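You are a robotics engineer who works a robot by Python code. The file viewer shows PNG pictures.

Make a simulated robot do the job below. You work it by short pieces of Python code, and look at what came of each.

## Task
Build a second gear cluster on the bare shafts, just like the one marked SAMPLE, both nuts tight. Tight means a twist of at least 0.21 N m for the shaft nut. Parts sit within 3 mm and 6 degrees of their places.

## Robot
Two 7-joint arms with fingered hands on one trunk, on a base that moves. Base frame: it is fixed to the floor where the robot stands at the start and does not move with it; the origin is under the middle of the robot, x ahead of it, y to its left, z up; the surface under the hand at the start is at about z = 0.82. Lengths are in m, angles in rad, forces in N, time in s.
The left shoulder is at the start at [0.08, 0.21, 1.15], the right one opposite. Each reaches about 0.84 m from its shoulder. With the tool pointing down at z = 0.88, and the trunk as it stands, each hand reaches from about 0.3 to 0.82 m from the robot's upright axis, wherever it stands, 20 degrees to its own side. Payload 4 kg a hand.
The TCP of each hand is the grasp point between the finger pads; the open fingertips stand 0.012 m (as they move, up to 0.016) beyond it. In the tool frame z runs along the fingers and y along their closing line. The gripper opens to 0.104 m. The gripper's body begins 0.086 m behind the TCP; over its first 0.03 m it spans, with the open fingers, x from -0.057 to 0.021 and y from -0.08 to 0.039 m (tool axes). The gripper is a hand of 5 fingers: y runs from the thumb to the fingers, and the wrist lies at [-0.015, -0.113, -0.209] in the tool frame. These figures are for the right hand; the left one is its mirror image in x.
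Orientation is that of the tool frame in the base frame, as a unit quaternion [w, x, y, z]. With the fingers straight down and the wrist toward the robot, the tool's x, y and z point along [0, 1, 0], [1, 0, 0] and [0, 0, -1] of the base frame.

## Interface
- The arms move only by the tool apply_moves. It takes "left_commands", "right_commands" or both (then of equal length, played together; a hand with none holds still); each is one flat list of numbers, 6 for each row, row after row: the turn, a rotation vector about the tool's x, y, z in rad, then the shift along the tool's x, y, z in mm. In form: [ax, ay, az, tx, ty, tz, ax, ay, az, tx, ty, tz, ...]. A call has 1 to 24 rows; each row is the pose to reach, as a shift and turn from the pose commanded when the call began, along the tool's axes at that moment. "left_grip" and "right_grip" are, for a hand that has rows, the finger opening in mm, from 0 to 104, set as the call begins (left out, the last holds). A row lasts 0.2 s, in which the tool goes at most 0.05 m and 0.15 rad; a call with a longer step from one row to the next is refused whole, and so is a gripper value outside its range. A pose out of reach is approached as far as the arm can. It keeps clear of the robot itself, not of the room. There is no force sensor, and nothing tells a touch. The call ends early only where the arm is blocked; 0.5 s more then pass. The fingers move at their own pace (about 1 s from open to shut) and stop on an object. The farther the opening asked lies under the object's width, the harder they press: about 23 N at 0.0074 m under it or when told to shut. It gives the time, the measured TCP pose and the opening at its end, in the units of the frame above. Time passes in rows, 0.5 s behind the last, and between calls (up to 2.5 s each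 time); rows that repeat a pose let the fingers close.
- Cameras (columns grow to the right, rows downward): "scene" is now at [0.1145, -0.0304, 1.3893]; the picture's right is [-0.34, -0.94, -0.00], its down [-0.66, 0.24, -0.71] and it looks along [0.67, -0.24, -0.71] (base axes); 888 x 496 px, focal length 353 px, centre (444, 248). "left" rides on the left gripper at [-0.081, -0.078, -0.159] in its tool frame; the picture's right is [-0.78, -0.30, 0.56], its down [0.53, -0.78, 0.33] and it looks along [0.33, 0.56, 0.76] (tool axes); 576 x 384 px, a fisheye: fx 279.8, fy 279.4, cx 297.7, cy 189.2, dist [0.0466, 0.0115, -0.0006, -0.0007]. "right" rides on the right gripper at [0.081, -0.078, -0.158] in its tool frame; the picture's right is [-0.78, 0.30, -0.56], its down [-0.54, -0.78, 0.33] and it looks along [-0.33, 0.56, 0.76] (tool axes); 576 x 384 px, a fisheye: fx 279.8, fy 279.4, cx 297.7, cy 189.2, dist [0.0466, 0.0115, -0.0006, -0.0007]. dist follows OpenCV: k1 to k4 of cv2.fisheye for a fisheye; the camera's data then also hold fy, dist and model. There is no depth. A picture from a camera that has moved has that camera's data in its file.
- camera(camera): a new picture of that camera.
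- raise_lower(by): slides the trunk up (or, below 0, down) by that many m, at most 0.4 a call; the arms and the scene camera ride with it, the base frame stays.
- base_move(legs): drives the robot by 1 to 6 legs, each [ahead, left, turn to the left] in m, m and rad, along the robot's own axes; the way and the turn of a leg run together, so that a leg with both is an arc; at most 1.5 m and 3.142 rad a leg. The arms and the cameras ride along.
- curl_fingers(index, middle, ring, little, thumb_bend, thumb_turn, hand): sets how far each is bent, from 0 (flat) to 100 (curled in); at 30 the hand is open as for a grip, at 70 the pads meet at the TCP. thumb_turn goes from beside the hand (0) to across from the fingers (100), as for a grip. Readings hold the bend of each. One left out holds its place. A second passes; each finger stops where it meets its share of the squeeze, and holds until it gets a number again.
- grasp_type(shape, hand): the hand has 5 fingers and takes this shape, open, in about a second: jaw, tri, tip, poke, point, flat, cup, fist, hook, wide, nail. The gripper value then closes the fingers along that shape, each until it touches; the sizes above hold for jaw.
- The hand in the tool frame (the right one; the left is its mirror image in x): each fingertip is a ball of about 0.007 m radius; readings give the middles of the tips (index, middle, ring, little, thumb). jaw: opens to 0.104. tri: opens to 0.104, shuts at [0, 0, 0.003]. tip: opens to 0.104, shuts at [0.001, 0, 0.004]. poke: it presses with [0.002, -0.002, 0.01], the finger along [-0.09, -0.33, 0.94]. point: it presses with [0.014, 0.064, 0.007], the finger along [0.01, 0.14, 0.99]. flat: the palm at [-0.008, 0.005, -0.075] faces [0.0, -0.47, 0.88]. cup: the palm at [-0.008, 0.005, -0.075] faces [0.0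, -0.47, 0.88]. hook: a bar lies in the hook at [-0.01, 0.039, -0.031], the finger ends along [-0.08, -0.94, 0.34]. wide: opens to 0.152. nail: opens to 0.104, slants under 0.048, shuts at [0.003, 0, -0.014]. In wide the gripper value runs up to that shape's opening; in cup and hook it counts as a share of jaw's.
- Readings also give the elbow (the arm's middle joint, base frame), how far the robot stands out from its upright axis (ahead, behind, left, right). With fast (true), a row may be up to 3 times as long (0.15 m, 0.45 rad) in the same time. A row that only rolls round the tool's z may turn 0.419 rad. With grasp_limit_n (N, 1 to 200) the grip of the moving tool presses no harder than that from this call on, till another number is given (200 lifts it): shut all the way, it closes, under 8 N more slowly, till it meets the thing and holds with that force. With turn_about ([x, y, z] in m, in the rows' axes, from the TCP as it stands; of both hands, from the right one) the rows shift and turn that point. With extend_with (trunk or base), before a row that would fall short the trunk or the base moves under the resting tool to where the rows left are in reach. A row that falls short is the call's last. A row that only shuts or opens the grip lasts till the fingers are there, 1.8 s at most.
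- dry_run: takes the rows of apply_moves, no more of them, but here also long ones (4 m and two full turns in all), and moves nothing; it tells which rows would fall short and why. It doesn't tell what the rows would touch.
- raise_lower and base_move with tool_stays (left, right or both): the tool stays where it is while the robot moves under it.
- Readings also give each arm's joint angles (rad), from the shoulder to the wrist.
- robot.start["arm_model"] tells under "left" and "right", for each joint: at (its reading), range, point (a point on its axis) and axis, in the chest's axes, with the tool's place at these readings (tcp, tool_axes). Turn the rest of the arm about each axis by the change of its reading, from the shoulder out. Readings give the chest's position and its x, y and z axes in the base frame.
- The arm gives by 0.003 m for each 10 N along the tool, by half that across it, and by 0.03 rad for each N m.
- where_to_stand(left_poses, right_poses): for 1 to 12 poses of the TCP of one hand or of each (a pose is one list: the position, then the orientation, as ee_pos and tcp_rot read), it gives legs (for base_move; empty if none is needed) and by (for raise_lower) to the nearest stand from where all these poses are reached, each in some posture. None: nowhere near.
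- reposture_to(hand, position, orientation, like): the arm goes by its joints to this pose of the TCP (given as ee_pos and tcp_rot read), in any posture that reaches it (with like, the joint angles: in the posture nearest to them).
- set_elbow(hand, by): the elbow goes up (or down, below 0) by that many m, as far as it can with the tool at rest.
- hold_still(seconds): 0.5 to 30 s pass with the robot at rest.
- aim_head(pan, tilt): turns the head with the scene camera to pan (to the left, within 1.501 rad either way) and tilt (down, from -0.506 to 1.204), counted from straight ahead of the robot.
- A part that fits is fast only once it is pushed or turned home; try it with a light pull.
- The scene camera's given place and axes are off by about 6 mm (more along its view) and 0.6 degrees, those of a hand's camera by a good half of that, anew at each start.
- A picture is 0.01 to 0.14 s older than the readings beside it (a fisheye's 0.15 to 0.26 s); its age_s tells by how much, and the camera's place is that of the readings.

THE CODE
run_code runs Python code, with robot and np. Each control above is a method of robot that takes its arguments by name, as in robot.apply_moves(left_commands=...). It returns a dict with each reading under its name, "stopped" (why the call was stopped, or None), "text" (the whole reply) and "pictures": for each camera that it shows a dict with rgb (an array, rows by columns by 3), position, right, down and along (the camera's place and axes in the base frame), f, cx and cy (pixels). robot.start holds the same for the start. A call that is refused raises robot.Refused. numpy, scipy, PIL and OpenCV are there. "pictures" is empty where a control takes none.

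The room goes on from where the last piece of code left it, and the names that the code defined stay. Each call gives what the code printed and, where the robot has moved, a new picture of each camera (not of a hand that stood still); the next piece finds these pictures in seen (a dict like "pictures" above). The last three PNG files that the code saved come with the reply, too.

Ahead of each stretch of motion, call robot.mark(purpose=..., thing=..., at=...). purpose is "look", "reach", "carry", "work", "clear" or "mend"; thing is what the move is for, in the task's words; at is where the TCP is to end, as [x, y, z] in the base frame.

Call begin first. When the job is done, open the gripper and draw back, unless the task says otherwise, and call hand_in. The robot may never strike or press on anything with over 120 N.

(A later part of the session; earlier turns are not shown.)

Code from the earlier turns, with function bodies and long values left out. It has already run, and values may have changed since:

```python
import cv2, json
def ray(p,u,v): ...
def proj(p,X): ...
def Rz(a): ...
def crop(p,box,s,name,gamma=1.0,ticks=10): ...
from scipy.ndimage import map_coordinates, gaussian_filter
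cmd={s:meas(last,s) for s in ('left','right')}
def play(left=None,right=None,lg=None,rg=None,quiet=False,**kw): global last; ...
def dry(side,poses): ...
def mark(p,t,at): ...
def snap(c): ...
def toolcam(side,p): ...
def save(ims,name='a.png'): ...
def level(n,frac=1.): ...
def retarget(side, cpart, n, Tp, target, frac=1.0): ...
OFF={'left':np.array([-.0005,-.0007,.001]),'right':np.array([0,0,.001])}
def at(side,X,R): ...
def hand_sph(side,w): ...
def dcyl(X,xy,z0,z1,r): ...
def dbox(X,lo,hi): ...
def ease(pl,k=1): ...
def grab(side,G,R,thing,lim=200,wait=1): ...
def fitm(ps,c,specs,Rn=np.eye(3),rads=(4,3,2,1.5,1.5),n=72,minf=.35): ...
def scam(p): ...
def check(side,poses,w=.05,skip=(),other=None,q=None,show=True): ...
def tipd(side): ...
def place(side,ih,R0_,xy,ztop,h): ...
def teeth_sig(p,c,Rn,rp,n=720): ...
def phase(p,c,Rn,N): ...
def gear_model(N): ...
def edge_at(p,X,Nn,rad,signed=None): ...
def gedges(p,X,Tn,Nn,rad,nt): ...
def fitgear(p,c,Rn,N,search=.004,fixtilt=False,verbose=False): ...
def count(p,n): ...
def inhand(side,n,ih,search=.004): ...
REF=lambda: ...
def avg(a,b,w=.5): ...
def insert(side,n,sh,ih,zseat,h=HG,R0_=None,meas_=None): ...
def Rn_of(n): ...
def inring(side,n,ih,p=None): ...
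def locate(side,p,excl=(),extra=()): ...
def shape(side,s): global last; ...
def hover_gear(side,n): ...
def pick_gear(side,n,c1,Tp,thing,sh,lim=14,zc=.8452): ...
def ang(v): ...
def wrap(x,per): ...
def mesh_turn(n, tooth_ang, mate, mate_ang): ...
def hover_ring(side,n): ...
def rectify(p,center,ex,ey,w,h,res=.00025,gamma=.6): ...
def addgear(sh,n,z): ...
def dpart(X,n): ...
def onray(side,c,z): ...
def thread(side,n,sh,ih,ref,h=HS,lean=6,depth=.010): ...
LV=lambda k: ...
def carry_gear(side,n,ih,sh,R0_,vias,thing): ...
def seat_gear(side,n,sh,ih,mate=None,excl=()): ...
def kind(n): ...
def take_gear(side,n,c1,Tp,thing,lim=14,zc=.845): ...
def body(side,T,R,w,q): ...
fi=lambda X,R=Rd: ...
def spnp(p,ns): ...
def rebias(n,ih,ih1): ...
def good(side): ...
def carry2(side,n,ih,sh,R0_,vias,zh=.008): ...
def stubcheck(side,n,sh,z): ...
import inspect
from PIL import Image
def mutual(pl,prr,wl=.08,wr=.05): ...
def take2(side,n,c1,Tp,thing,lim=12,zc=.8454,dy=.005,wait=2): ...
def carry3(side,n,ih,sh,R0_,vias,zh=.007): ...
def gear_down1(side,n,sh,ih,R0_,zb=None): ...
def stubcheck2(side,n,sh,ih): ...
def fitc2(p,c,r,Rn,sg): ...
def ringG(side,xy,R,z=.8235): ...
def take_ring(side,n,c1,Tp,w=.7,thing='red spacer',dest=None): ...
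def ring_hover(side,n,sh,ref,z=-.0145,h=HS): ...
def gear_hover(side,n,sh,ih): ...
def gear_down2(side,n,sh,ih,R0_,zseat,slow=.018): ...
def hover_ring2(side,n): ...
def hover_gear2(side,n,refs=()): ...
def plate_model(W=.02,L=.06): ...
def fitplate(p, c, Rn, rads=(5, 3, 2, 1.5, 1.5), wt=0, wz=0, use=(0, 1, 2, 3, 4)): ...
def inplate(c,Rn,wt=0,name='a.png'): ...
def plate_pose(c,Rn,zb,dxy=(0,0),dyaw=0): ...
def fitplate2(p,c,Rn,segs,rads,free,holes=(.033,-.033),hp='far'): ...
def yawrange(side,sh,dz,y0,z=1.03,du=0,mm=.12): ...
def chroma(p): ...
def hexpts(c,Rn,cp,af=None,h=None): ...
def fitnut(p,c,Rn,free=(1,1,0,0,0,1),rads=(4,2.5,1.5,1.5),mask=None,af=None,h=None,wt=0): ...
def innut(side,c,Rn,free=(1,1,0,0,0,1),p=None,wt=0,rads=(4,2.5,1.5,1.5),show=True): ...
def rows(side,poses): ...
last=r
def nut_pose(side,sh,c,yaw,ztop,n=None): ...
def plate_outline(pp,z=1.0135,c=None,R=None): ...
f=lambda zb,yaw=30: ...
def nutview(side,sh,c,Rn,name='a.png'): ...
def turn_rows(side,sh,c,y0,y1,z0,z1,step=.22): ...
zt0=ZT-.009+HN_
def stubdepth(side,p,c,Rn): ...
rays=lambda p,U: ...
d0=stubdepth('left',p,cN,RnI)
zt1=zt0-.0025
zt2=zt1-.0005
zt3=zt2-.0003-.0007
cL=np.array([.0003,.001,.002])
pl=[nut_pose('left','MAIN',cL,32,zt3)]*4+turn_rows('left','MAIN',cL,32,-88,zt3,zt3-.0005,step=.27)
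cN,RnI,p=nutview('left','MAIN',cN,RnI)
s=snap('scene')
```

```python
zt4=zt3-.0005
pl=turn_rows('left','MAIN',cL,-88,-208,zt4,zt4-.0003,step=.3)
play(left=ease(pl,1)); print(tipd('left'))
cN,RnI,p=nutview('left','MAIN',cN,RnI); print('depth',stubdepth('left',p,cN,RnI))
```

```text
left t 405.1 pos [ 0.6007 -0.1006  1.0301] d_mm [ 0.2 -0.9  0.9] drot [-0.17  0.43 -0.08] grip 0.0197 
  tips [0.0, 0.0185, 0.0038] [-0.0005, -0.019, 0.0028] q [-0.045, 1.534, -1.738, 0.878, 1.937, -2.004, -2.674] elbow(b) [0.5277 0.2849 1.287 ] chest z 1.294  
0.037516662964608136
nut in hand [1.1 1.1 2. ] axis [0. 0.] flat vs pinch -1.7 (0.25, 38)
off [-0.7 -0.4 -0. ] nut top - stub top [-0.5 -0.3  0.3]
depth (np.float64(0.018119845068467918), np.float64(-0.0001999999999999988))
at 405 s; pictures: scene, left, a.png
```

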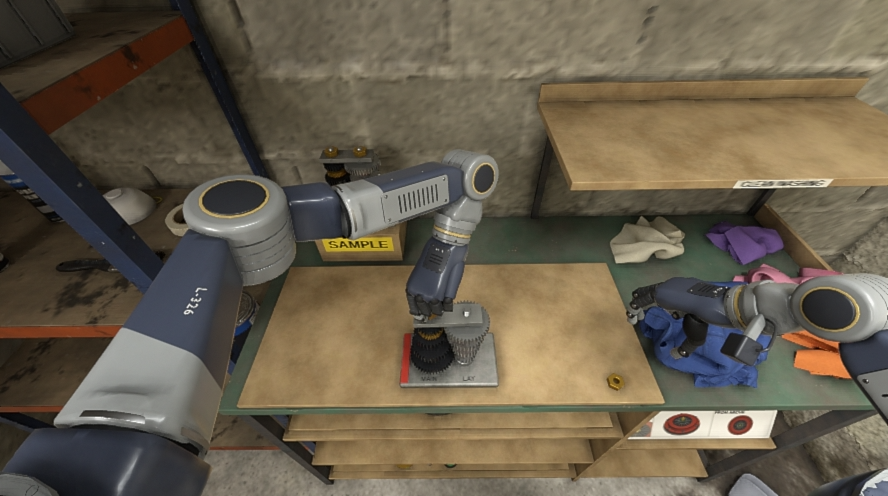

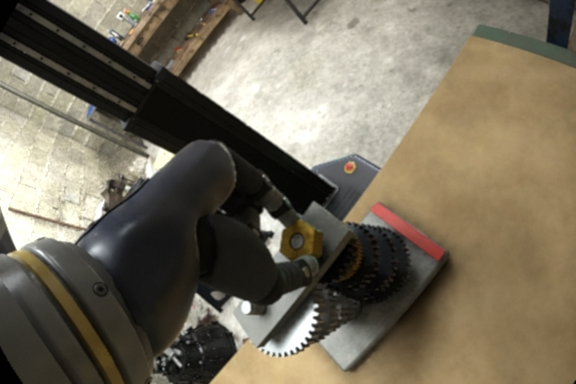

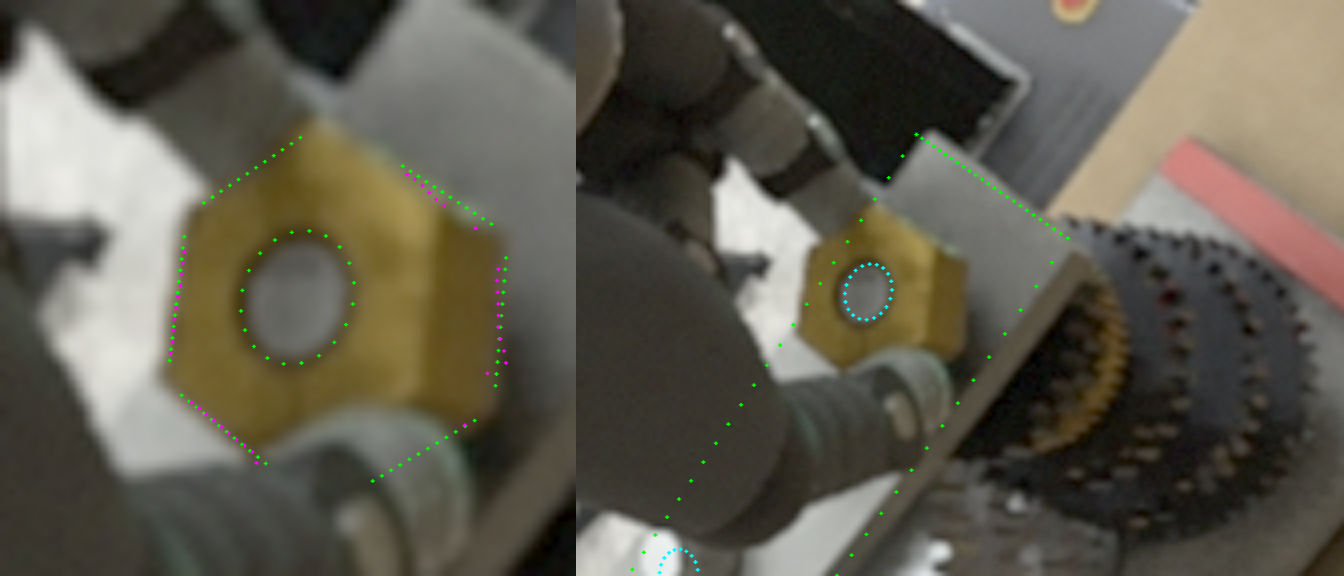

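```python
zt5=zt4; print(zt5)
pl=[cmd['left']]+turn_rows('left','MAIN',cL,-208,32,zt5,zt5,step=.38)
play(left=pl,lg=46)
cN,RnI,im,p=innut('left',cN,RnI); lag=np.degrees(wrap(ang(RnI[:,0])-np.pi/2,np.pi/3)); print('depth',stubdepth('left',p,cN,RnI))
assert abs(lag)<8
pl=[cmd['left']]*3+turn_rows('left','MAIN',cL,32,-88,zt5,zt5-.0003,step=.28)
play(left=ease(pl,1),lg=0,grasp_limit_n=13); print(tipd('left'))
cN,RnI,p=nutview('left','MAIN',cN,RnI); print('depth',stubdepth('left',p,cN,RnI))
s=snap('scene'); crop(s,(400,275,500,345),10,'c.png',gamma=.7);
```

```text
1.026456452892687
left t 409.7 pos [ 0.5987 -0.1     1.0312] d_mm [ 0.  -0.3  1.7] drot [ 0.07  0.09 -0.15] grip 0.0471 
  tips [-0.0005, 0.0303, 0.0036] [0.0003, -0.031, 0.0033] q [0.15, 1.66, -1.843, 1.766, 1.077, -1.662, 2.206] elbow(b) [0.5164 0.3452 1.3285] chest z 1.2945  
nut in hand [1.7 1.1 2. ] axis [0. 0.] flat vs pinch -2.4 (0.13, 60)
depth (np.float64(0.02373949597037956), np.float64(0.0010000000000000018))
left t 413.5 pos [ 0.6011 -0.0979  1.0293] d_mm [1.5 0.2 0.1] drot [-0.32  0.16  0.08] grip 0.022 
  tips [-0.0004, 0.0202, 0.0035] [0.0006, -0.0164, 0.0026] q [0.642, 1.529, -1.738, 1.604, 1.958, -0.881, -0.759] elbow(b) [0.4547 0.4743 1.2884] chest z 1.297  
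0.03662471842895178
nut in hand [2.  3.3 2. ] axis [0. 0.] flat vs pinch -2.1 (0.09, 41)
off [-1.3 -2.4 -0.1] nut top - stub top [ 1.8 -0.6  0.3]
depth (np.float64(0.039370298628150655), np.float64(0.0006000000000000016))
at 413 s; pictures: scene, left, a.png, c.png
```

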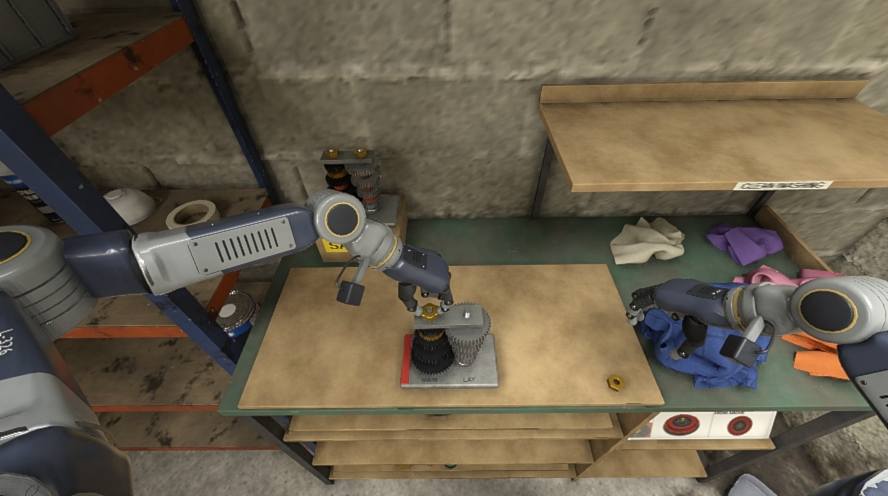

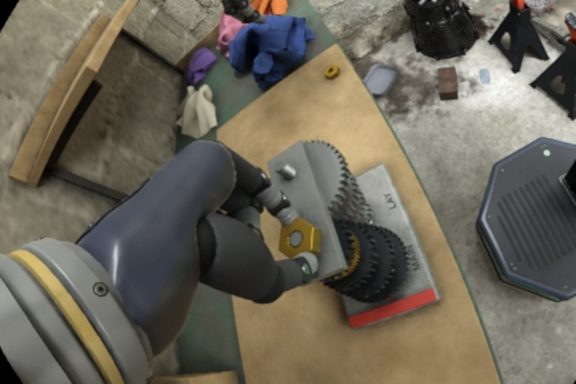

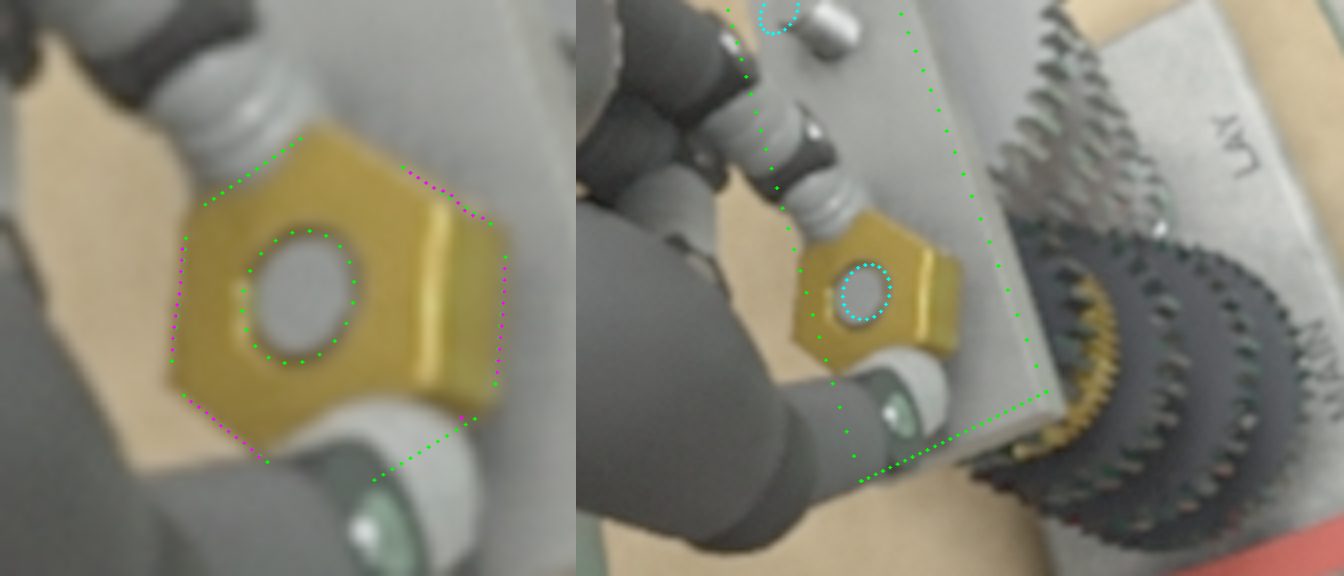

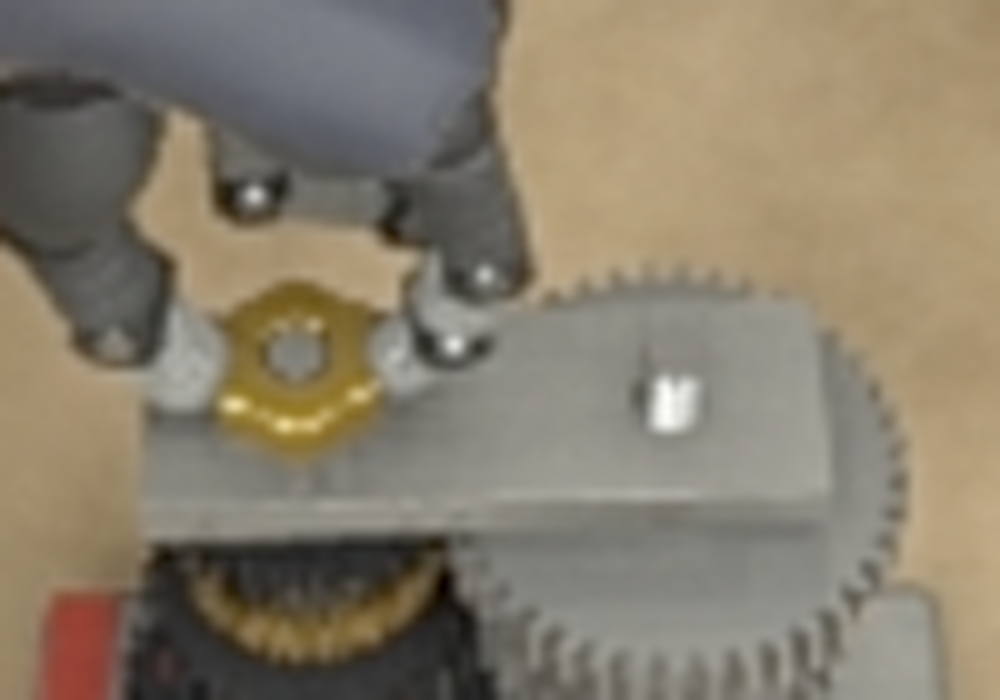

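```python
def nutangle(side,c,p=None):
    # try several start angles, keep the best outline fit
    p=snap(side) if p is None else p; best=None
    for a0 in (0,-15,-30,15):
        Rn=Rz(np.pi/2+np.radians(a0))@np.diag([1,-1,-1.])
        try: c2,R2,im,_=innut(side,c,Rn,p=p,show=False)
        except Exception: continue
        sc=nutscore(side,p,c2,R2)
        if best is None or sc>best[0]: best=(sc,c2,R2,im)
    lag=float(np.degrees(wrap(ang(best[2][:,0])-np.pi/2,np.pi/3))); ft=last[side+'_fingertips']
    print('nut',np.round(best[1]*1000,1),'lag',round(lag,1),'score',round(best[0],1),'depth',round(stubdepth(side,p,best[1],best[2])[1]*1000,1),'tips',ft[0],ft[4]); return lag,best[1],best[2],best[3]
def nutscore(side,p,c,Rn):
    tc=toolcam(side,p); q=chroma(tc)['rgb'][...,0]; Ps,Ns=hexpts(c,Rn,tc['position']); P=np.vstack(Ps); N=np.vstack(Ns)
    g=lambda X:map_coordinates(q,proj(tc,X)[:,::-1].T,order=1)
    return float(np.mean(np.clip(g(c+(P-N*.0009)@Rn.T)-g(c+(P+N*.0009)@Rn.T),0,60)))
yaw=-88; zt6=zt5-.0003; ims=[]
for k in range(2):
    play(left=ease(turn_rows('left','MAIN',cL,yaw,yaw-60,zt6,zt6,step=.27),1)); yaw-=60
    lag,cN,RnI,im=nutangle('left',cN); ims.append(im)
    if abs(lag)>7: break
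save(ims); print(yaw)
```

```text
left t 415.0 pos [ 0.6011 -0.0993  1.0292] d_mm [ 0.6 -0.7  0. ] drot [-0.29  0.38 -0.15] grip 0.0218 
  tips [0.0001, 0.0186, 0.0041] [-0.0001, -0.0173, 0.0028] q [0.281, 1.48, -1.628, 1.082, 2.154, -1.616, -1.798] elbow(b) [0.5123 0.384  1.2614] chest z 1.2929  
nut [2.  1.8 2. ] lag -2.1 score 51.6 depth -0.4 tips [0.0001, 0.0186, 0.0041] [-0.0001, -0.0173, 0.0028]
left t 416.4 pos [ 0.6004 -0.1004  1.0294] d_mm [-0.1 -0.7  0.2] drot [-0.13  0.32 -0.08] grip 0.0219 
  tips [0.0001, 0.0186, 0.0041] [-0.0003, -0.0188, 0.0027] q [-0.047, 1.524, -1.733, 0.878, 1.92, -1.998, -2.672] elbow(b) [0.5244 0.2866 1.2895] chest z 1.2991  
nut [1.4 1.3 2. ] lag -3.5 score 48.5 depth -1.2 tips [0.0001, 0.0186, 0.0041] [-0.0003, -0.0188, 0.0027]
-208
at 416 s; pictures: scene, left, a.png
```

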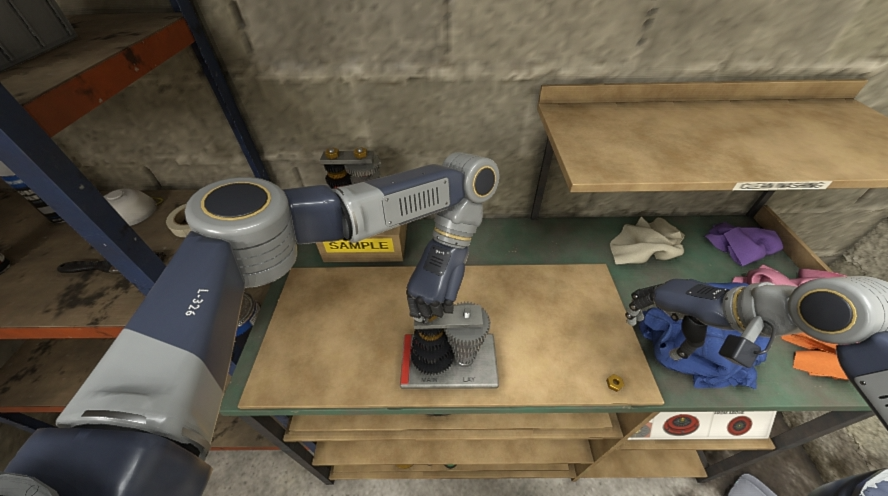

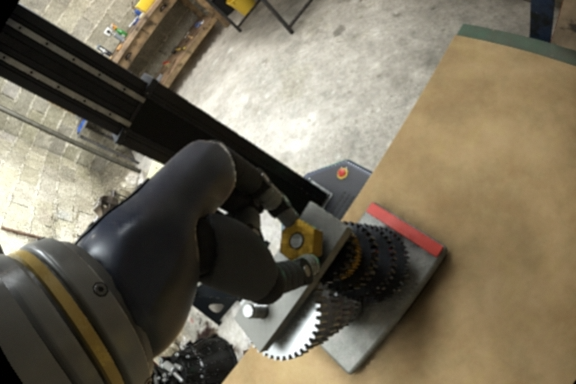

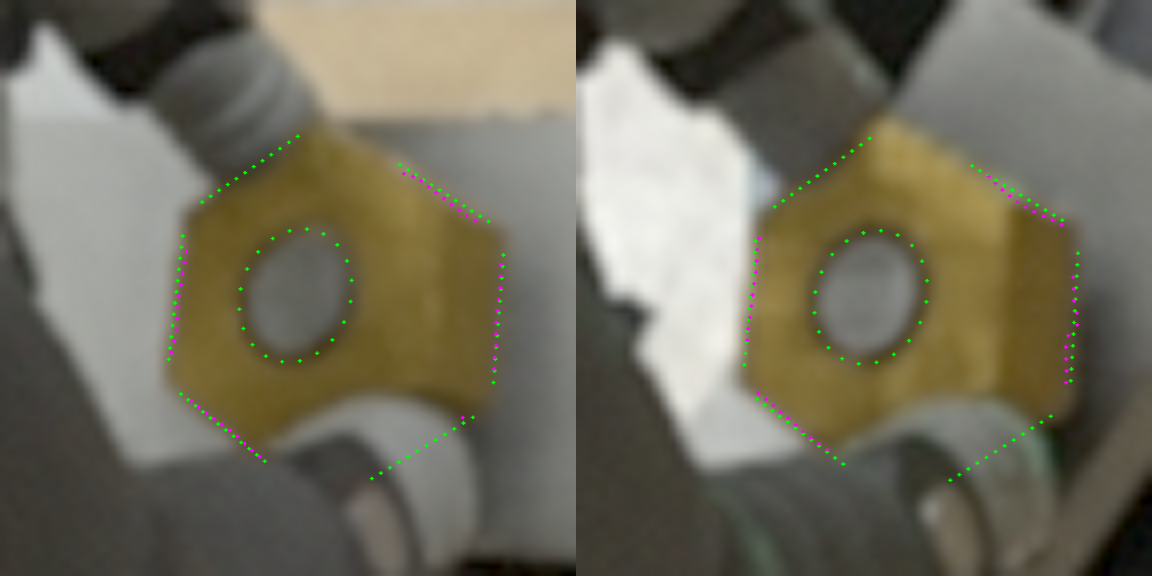

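```python
zt7=zt6-.0005
pl=[cmd['left']]+turn_rows('left','MAIN',cL,-208,34,zt6,zt7,step=.38)
play(left=pl,lg=46)
lag,cN,RnI,im=nutangle('left',cN); p=snap('left'); c3,R3,im3,_=innut('left',cN,RnI,free=(1,1,1,0,0,1),p=p); save([im,im3])
s=snap('scene'); crop(s,(400,275,500,345),10,'c.png',gamma=.7);
```

```text
left t 421.0 pos [ 0.5986 -0.1     1.0296] d_mm [-0.1 -0.3  0.9] drot [-0.05 -0.25 -0.11] grip 0.0456 
  tips [0.0001, 0.0303, 0.0045] [0.0009, -0.0307, 0.0032] q [0.143, 1.614, -1.819, 1.751, 1.047, -1.712, 2.224] elbow(b) [0.5197 0.3413 1.3139] chest z 1.2954  
nut [1.2 0.9 2. ] lag -3.4 score 57.5 depth -0.4 tips [0.0001, 0.0303, 0.0045] [0.0009, -0.0307, 0.0032]
nut in hand [2.4 2.  4.3] axis [0. 0.] flat vs pinch -2.4 (0.21, 60)
at 421 s; pictures: scene, left, a.png, c.png
```

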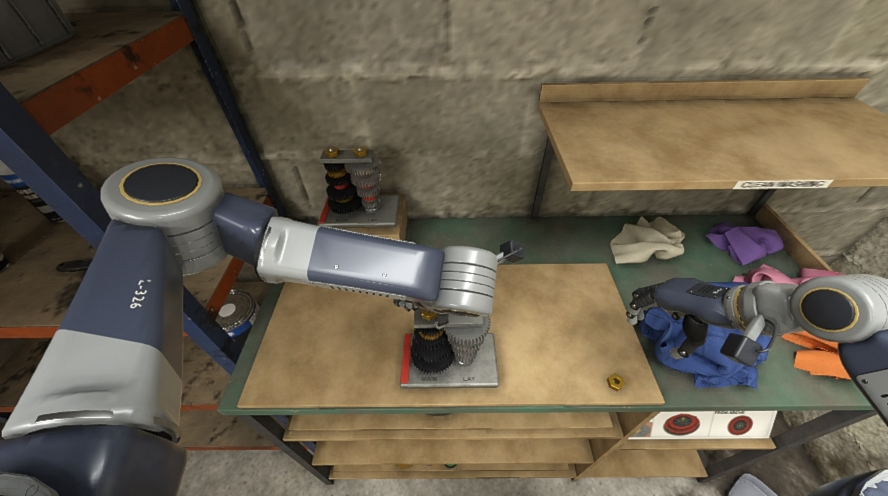

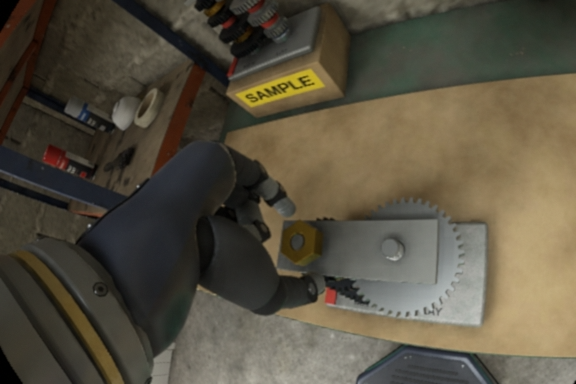

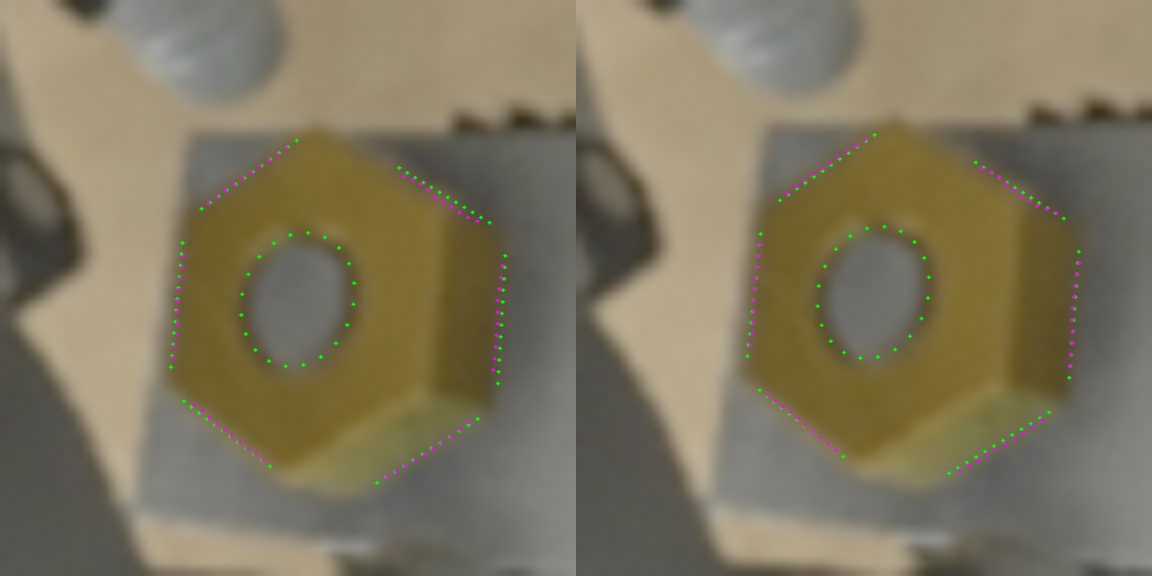

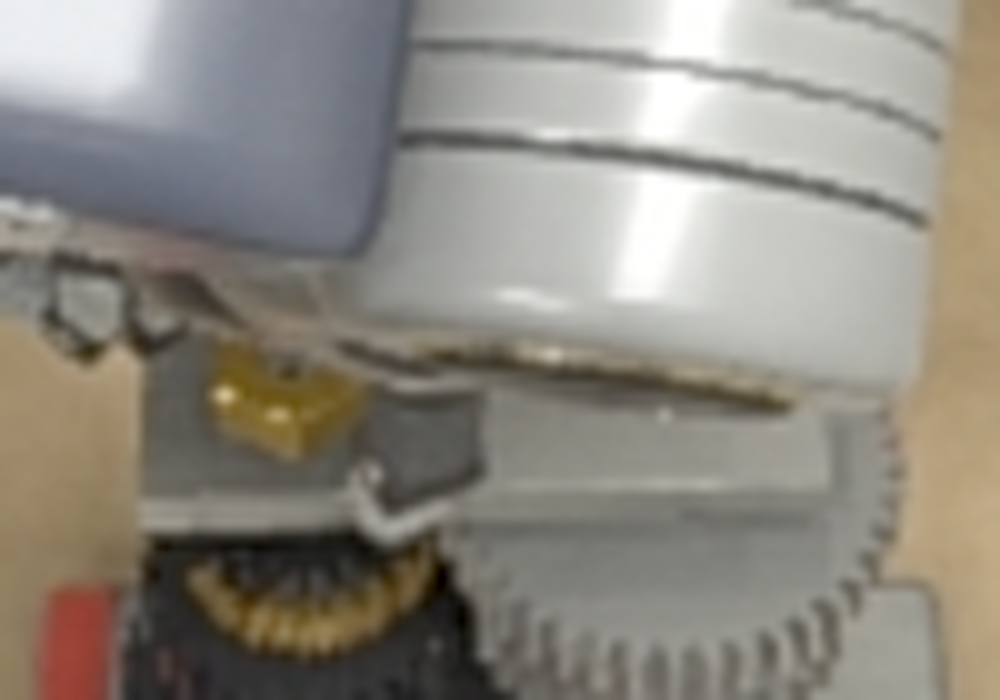

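```python
yaw=35; zt8=zt7-.0008; ims=[]
for k in range(4):
    pl=turn_rows('left','MAIN',cL,yaw,yaw-60,zt8,zt8,step=.27)
    if k==0: play(left=ease([nut_pose('left','MAIN',cL,yaw,zt8)]*4+pl,1),lg=0,grasp_limit_n=13)
    else: play(left=ease(pl,1))
    yaw-=60; lag,cN,RnI,im=nutangle('left',cN); ims.append(im)
    if abs(lag)>7: break
save([cv2.resize(i,None,fx=.7,fy=.7) for i in ims]); print(yaw)
```

```text
left t 423.5 pos [ 0.6008 -0.0992  1.028 ] d_mm [ 2.1 -0.5  0.1] drot [-0.06 -0.15 -0.25] grip 0.0215 
  tips [-0.0012, 0.0187, 0.004] [-0.0008, -0.0179, 0.0029] q [0.529, 1.719, -1.913, 1.965, 0.901, -0.915, 1.312] elbow(b) [0.4724 0.447  1.3495] chest z 1.2959  
nut [1.3 2.9 2. ] lag -5.4 score 50.5 depth -0.6 tips [-0.0012, 0.0187, 0.004] [-0.0008, -0.0179, 0.0029]
left t 425.0 pos [ 0.6013 -0.0992  1.0281] d_mm [ 1.8 -1.1  0.2] drot [-0.47 -0.06  0.21] grip 0.021 
  tips [-0.0012, 0.0187, 0.004] [0.0006, -0.0186, 0.0027] q [0.649, 1.557, -1.761, 1.634, 1.943, -0.829, -0.684] elbow(b) [0.4537 0.4767 1.2905] chest z 1.2935  
nut [1.8 2.8 2. ] lag -4.7 score 49.1 depth -1.0 tips [-0.0012, 0.0187, 0.004] [0.0006, -0.0186, 0.0027]
left t 426.6 pos [ 0.6009 -0.0997  1.0289] d_mm [ 0.4 -1.1  1. ] drot [-0.18  0.14  0.04] grip 0.0206 
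  tips [-0.0012, 0.0187, 0.004] [0.001, -0.0182, 0.0032] q [0.298, 1.478, -1.634, 1.103, 2.155, -1.583, -1.752] elbow(b) [0.5049 0.3875 1.2652] chest z 1.2922  
nut [2.1 1.7 2. ] lag -3.0 score 51.4 depth -1.6 tips [-0.0012, 0.0187, 0.004] [0.001, -0.0182, 0.0032]
left t 427.9 pos [ 0.6007 -0.0996  1.0277] d_mm [ 0.2  0.  -0.2] drot [-0.03  0.36  0.  ] grip 0.0206 
  tips [-0.0012, 0.0187, 0.004] [0.001, -0.0182, 0.0032] q [-0.04, 1.513, -1.723, 0.866, 1.93, -1.995, -2.634] elbow(b) [0.527  0.2866 1.2822] chest z 1.299  
nut [2.  1.8 2. ] lag -2.2 score 49.4 depth -2.0 tips [-0.0012, 0.0187, 0.004] [0.001, -0.0182, 0.0032]
-205
at 428 s; pictures: scene, left, a.png
```

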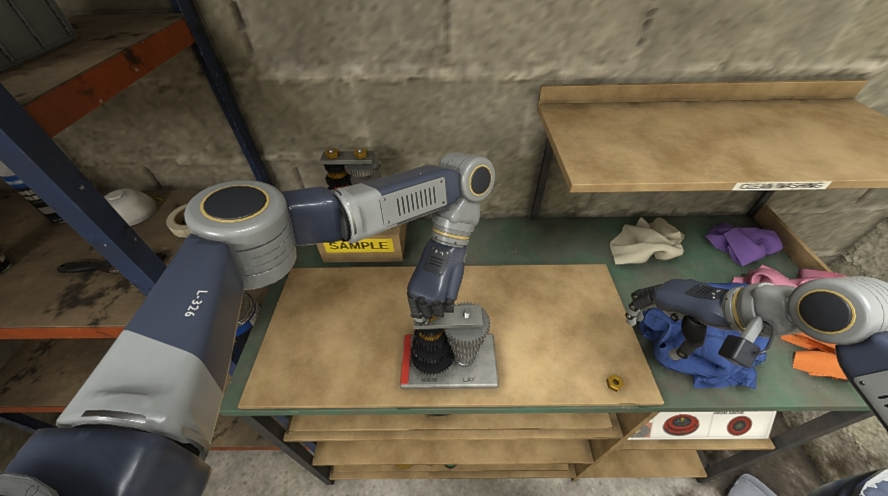

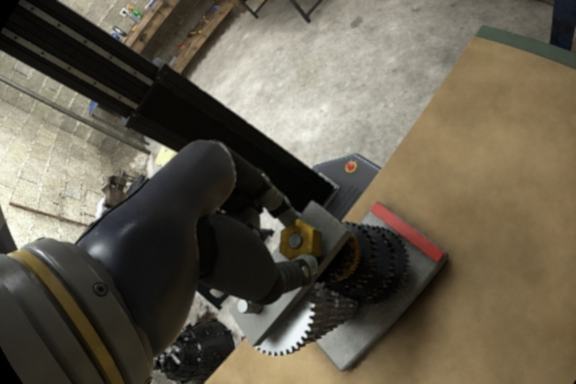

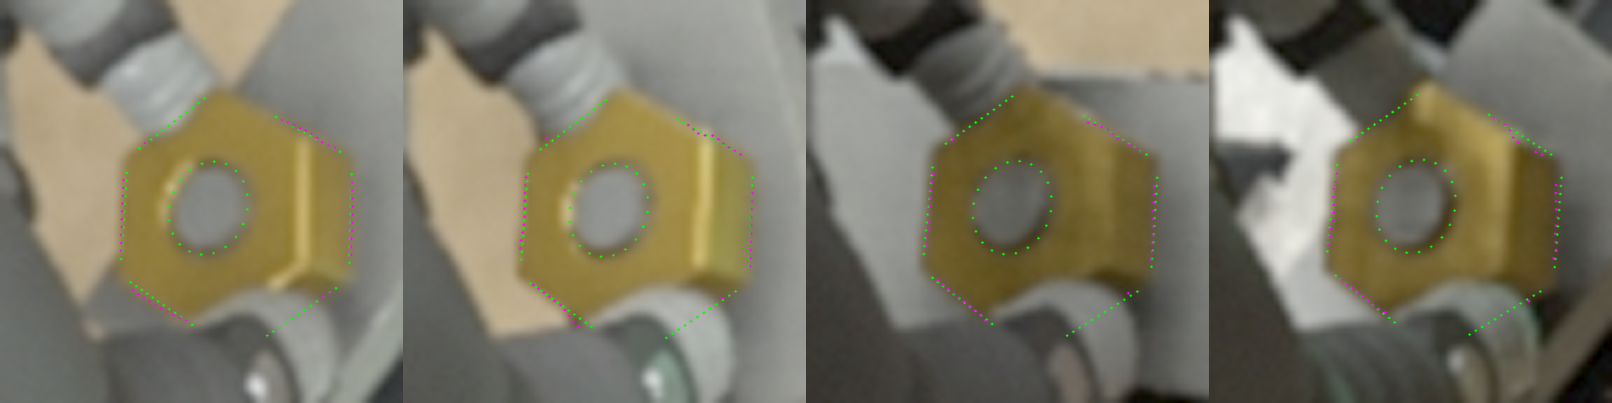

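```python
def stroke(side,sh,c,ya,yb,zprev,z,chunks,lim=13,op=46):
    global cN,RnI
    play(**{side:[cmd[side]]+turn_rows(side,sh,c,yb,ya,zprev,z,step=.38),side[0]+'g':op})
    lag,cN,RnI,im=nutangle(side,cN); ims=[im]; yaw=ya-(lag if abs(lag)>4 else 0); y0=yaw
    if abs(lag)>12: save(ims); print('not aligned'); return yaw,lag
    for k,dy in enumerate(chunks):
        pl=turn_rows(side,sh,c,yaw,yaw-dy,z,z-.0003*dy/120,step=.28); z=z-.0003*dy/120
        if k==0: play(**{side:ease([nut_pose(side,sh,c,yaw,z)]*3+pl,1),side[0]+'g':0},grasp_limit_n=lim)
        else: play(**{side:ease(pl,1)})
        yaw-=dy; lag,cN,RnI,im=nutangle(side,cN); ims.append(im)
        if abs(lag)>8: break
    save([cv2.resize(i,None,fx=.6,fy=.6) for i in ims]); return yaw,lag
zt9=zt8-.001
yaw,lag=stroke('left','MAIN',cL,37,-205,zt8,zt9,(80,80,80)); print(yaw,lag)
```

```text
left t 432.7 pos [ 0.5981 -0.099   1.0284] d_mm [-0.6  0.7  1.5] drot [-0.07 -0.09 -0.08] grip 0.045 
  tips [0.0003, 0.0307, 0.0039] [0.0001, -0.0309, 0.0028] q [0.129, 1.602, -1.824, 1.728, 1.058, -1.728, 2.264] elbow(b) [0.5252 0.3375 1.3121] chest z 1.2992  
nut [-0.2  2.   2. ] lag -0.7 score 58.6 depth -1.4 tips [0.0003, 0.0307, 0.0039] [0.0001, -0.0309, 0.0028]
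left t 436.0 pos [ 0.6008 -0.099   1.0267] d_mm [ 1.9 -0.6  0. ] drot [ 0.19 -0.31 -0.02] grip 0.0211 
  tips [-0.0018, 0.0179, 0.0035] [0.0007, -0.0192, 0.0032] q [0.571, 1.796, -1.995, 1.909, 1.089, -0.597, 0.906] elbow(b) [0.4611 0.4505 1.3761] chest z 1.2999  
nut [0.9 1.9 2. ] lag -2.2 score 50.8 depth -1.6 tips [-0.0018, 0.0179, 0.0035] [0.0007, -0.0192, 0.0032]
left t 437.6 pos [ 0.6008 -0.1     1.0273] d_mm [ 0.6 -1.7  0.8] drot [-0.41 -0.05 -0.  ] grip 0.0211 
  tips [-0.0018, 0.0179, 0.0035] [-0.0009, -0.0189, 0.0033] q [0.452, 1.447, -1.635, 1.288, 2.112, -1.326, -1.421] elbow(b) [0.4843 0.4269 1.2631] chest z 1.3002  
nut [1.2 1.3 2. ] lag -1.1 score 51.4 depth -2.8 tips [-0.0018, 0.0179, 0.0035] [-0.0009, -0.0189, 0.0033]
left t 439.2 pos [ 0.5987 -0.0999  1.0266] d_mm [-1.8 -0.3  0.3] drot [-0.14  0.31  0.  ] grip 0.021 
  tips [-0.0018, 0.0179, 0.0035] [-0.0011, -0.0204, 0.0032] q [-0.03, 1.522, -1.735, 0.873, 1.963, -1.976, -2.604] elbow(b) [0.5278 0.2878 1.2861] chest z 1.2959  
nut [0.8 0.6 2. ] lag 1.7 score 48.1 depth -2.8 tips [-0.0018, 0.0179, 0.0035] [-0.0011, -0.0204, 0.0032]
-203 1.7473330321801723
at 439 s; pictures: scene, a.png
```

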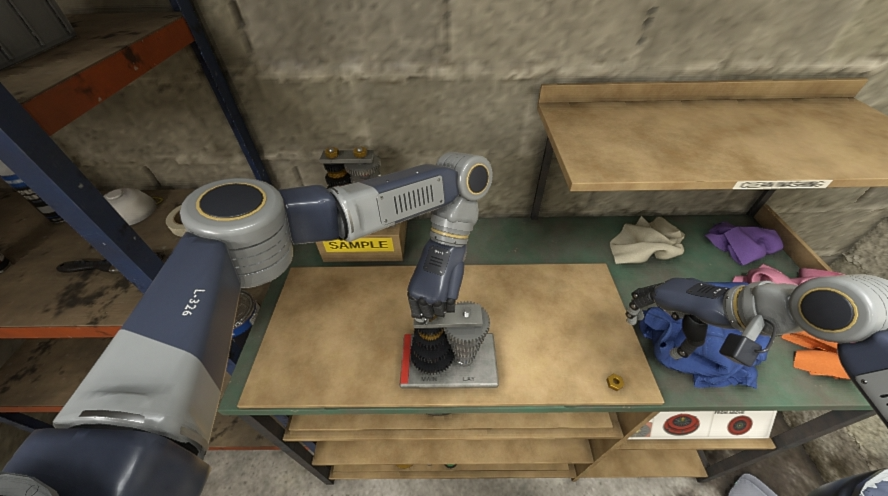

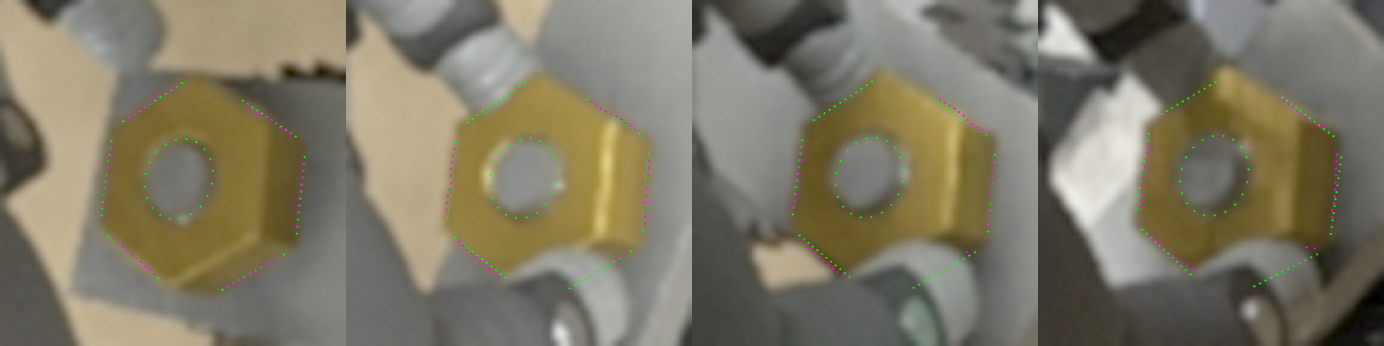

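```python
zt10=zt9-.0006-.0004
yaw,lag=stroke('left','MAIN',cL,36,-203,zt9-.0006,zt10,(80,80,80)); print(yaw,lag)
```

```text
left t 443.5 pos [ 0.5996 -0.0987  1.0254] d_mm [ 0.9  1.  -0.5] drot [-0.2  -0.28  0.09] grip 0.0464 
  tips [0.0007, 0.0301, 0.0038] [0.0004, -0.0306, 0.0033] q [0.138, 1.588, -1.803, 1.735, 1.037, -1.744, 2.241] elbow(b) [0.5204 0.3403 1.3048] chest z 1.2959  
nut [2.7 3.3 2. ] lag -3.8 score 57.5 depth -3.0 tips [0.0007, 0.0301, 0.0038] [0.0004, -0.0306, 0.0033]
left t 446.9 pos [ 0.5993 -0.0991  1.0256] d_mm [ 0.4 -0.7 -0.1] drot [ 0.05 -0.22 -0.3 ] grip 0.0221 
  tips [-0.0005, 0.0198, 0.0041] [0.0, -0.0182, 0.0034] q [0.592, 1.768, -1.965, 1.906, 1.115, -0.613, 0.838] elbow(b) [0.4602 0.4585 1.3608] chest z 1.2983  
nut [1.5 2.2 2. ] lag -4.2 score 49.9 depth -3.0 tips [-0.0005, 0.0198, 0.0041] [0.0, -0.0182, 0.0034]
left t 448.6 pos [ 0.5995 -0.099   1.0254] d_mm [-0.7 -0.7 -0.1] drot [-0.05  0.41 -0.24] grip 0.0218 
  tips [-0.0005, 0.0198, 0.0041] [0.0, -0.0182, 0.0034] q [0.447, 1.443, -1.62, 1.276, 2.11, -1.36, -1.431] elbow(b) [0.4882 0.4261 1.2592] chest z 1.2939  
nut [2.3 2.  2. ] lag -1.0 score 50.8 depth -3.0 tips [-0.0005, 0.0198, 0.0041] [0.0, -0.0182, 0.0034]
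left t 450.2 pos [ 0.6004 -0.0991  1.0261] d_mm [-0.1  0.5  0.8] drot [-0.24  0.27  0.13] grip 0.0218 
  tips [-0.0005, 0.0198, 0.0041] [0.0003, -0.0189, 0.003] q [-0.031, 1.506, -1.709, 0.873, 1.927, -1.99, -2.613] elbow(b) [0.5293 0.2908 1.2815] chest z 1.2965  
nut [1.4 2.  2. ] lag -5.0 score 50.0 depth -3.0 tips [-0.0005, 0.0198, 0.0041] [0.0003, -0.0189, 0.003]
-204 -5.005677406589095
at 450 s; pictures: scene, a.png
```

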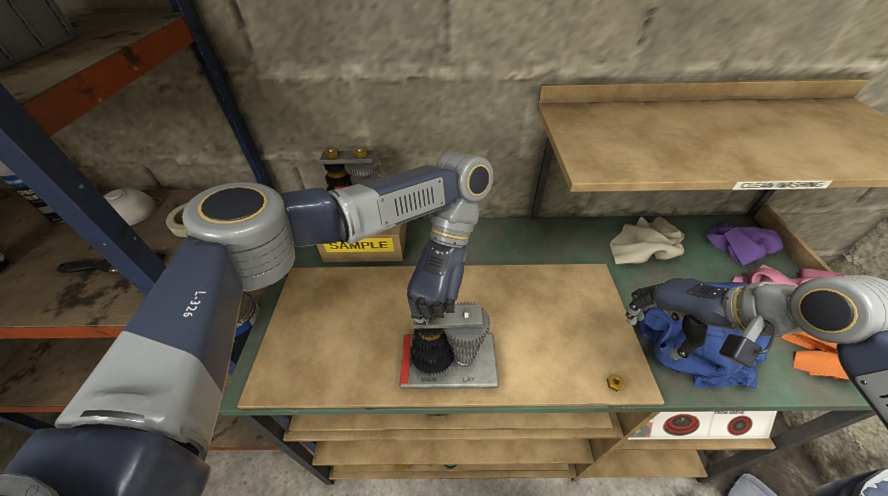

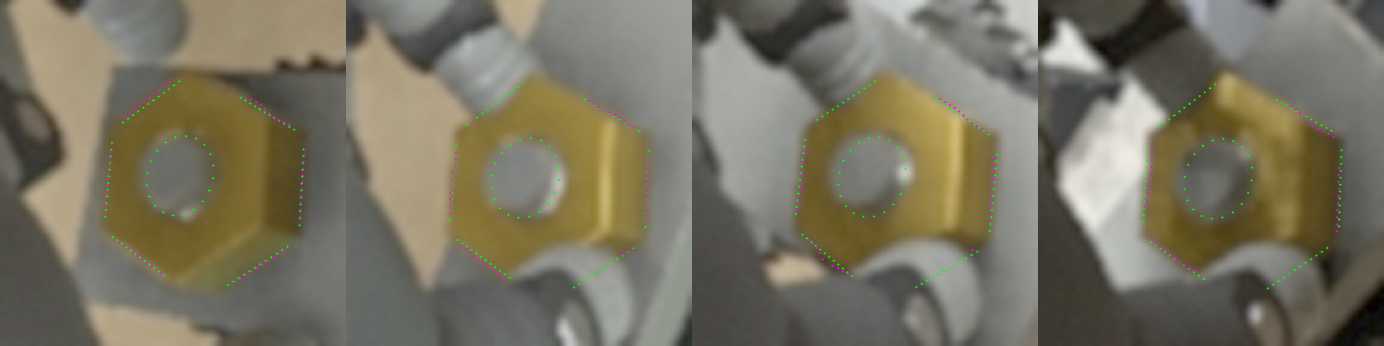

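```python
src=inspect.getsource(stubdepth).replace("np.arange(-.003,.0061,.0002)","np.arange(-.008,.0061,.0002)").replace("m=rh<.0085","m=rh<.0105"); exec(src)
p=snap('left'); print(stubdepth('left',p,cN,RnI))
Image.fromarray(crop(p,(235,195,375,345),7,None,gamma=.6)).save('a.png')
pR=snap('right'); Image.fromarray(pR['rgb']).resize((1152,768)).save('c.png')
s=snap('scene'); save([crop(s,(315,140,385,180),12,None,gamma=.7),crop(s,(405,295,465,335),12,None,gamma=.7)],'b.png')
```

```text
(np.float64(0.047044515728394395), np.float64(-0.0032000000000000084))
at 450 s; pictures: a.png, c.png, b.png
```

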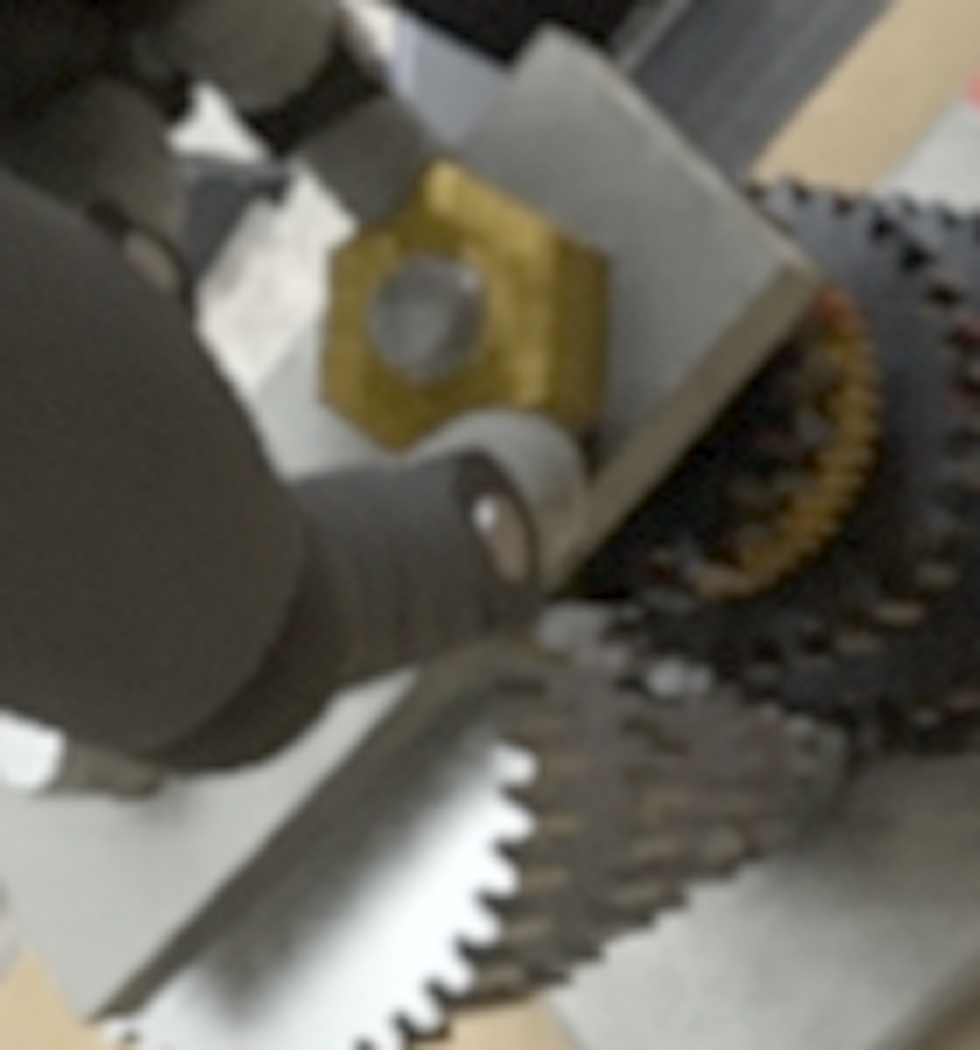

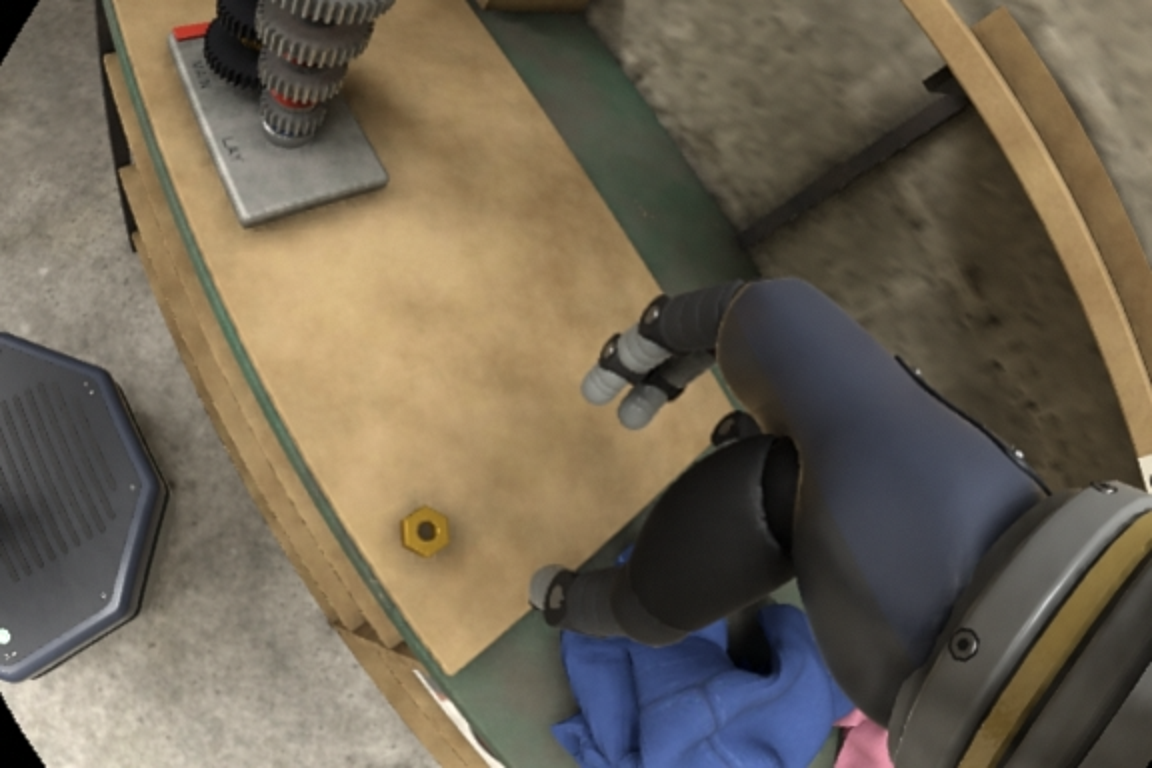

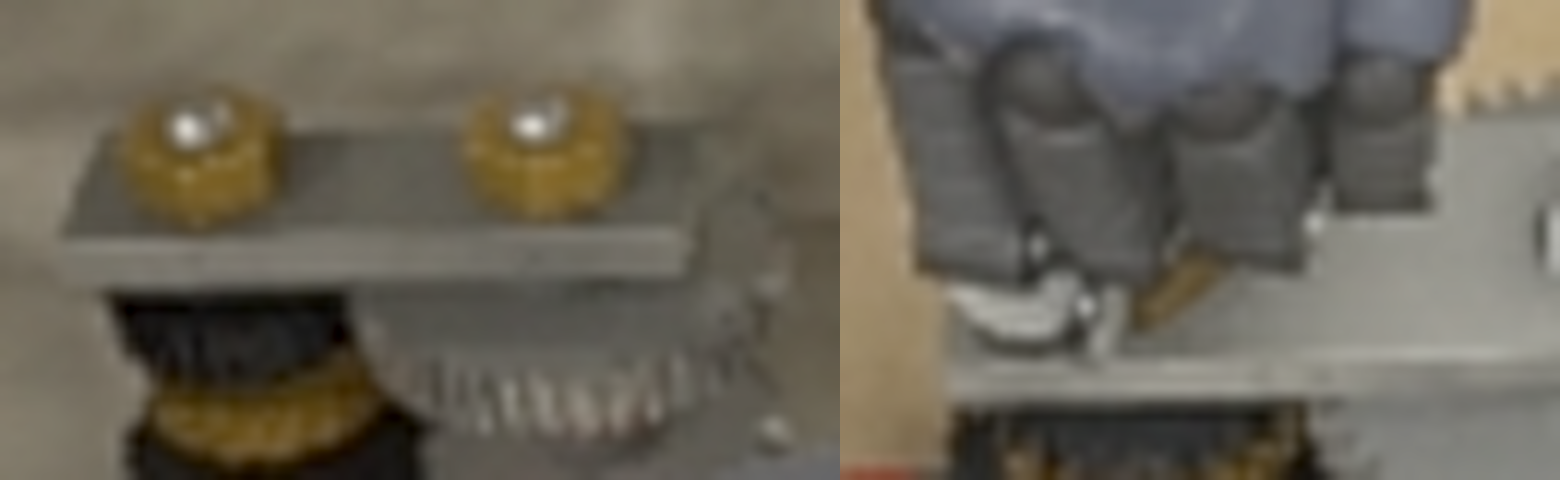

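```python
zt11=zt10-.0006-.0004
yaw,lag=stroke('left','MAIN',cL,38,-204,zt10-.0006,zt11,(50,50,70,70)); print(yaw,lag)
```

```text
left t 455.4 pos [ 0.6    -0.0989  1.0256] d_mm [1.3 0.9 0.7] drot [ 0.07  0.09 -0.19] grip 0.0448 
  tips [-0.0002, 0.0303, 0.0044] [-0.0001, -0.0309, 0.0033] q [0.122, 1.587, -1.824, 1.709, 1.056, -1.733, 2.265] elbow(b) [0.524  0.3344 1.3087] chest z 1.3008  
nut [1.7 2.5 2. ] lag -0.9 score 59.1 depth -4.0 tips [-0.0002, 0.0303, 0.0044] [-0.0001, -0.0309, 0.0033]
left t 458.4 pos [ 0.601  -0.0986  1.0259] d_mm [2.4 0.3 1.2] drot [ 0.37 -0.19  0.18] grip 0.0213 
  tips [-0.0002, 0.0174, 0.0037] [-0.0047, -0.02, 0.0032] q [0.433, 1.679, -1.918, 1.951, 0.843, -1.124, 1.58] elbow(b) [0.4881 0.4237 1.3426] chest z 1.3024  
nut [0.5 0.6 2. ] lag -13.9 score 48.9 depth -3.8 tips [-0.0002, 0.0174, 0.0037] [-0.0047, -0.02, 0.0032]
-12 -13.857598845765413
at 458 s; pictures: scene, left, a.png
```

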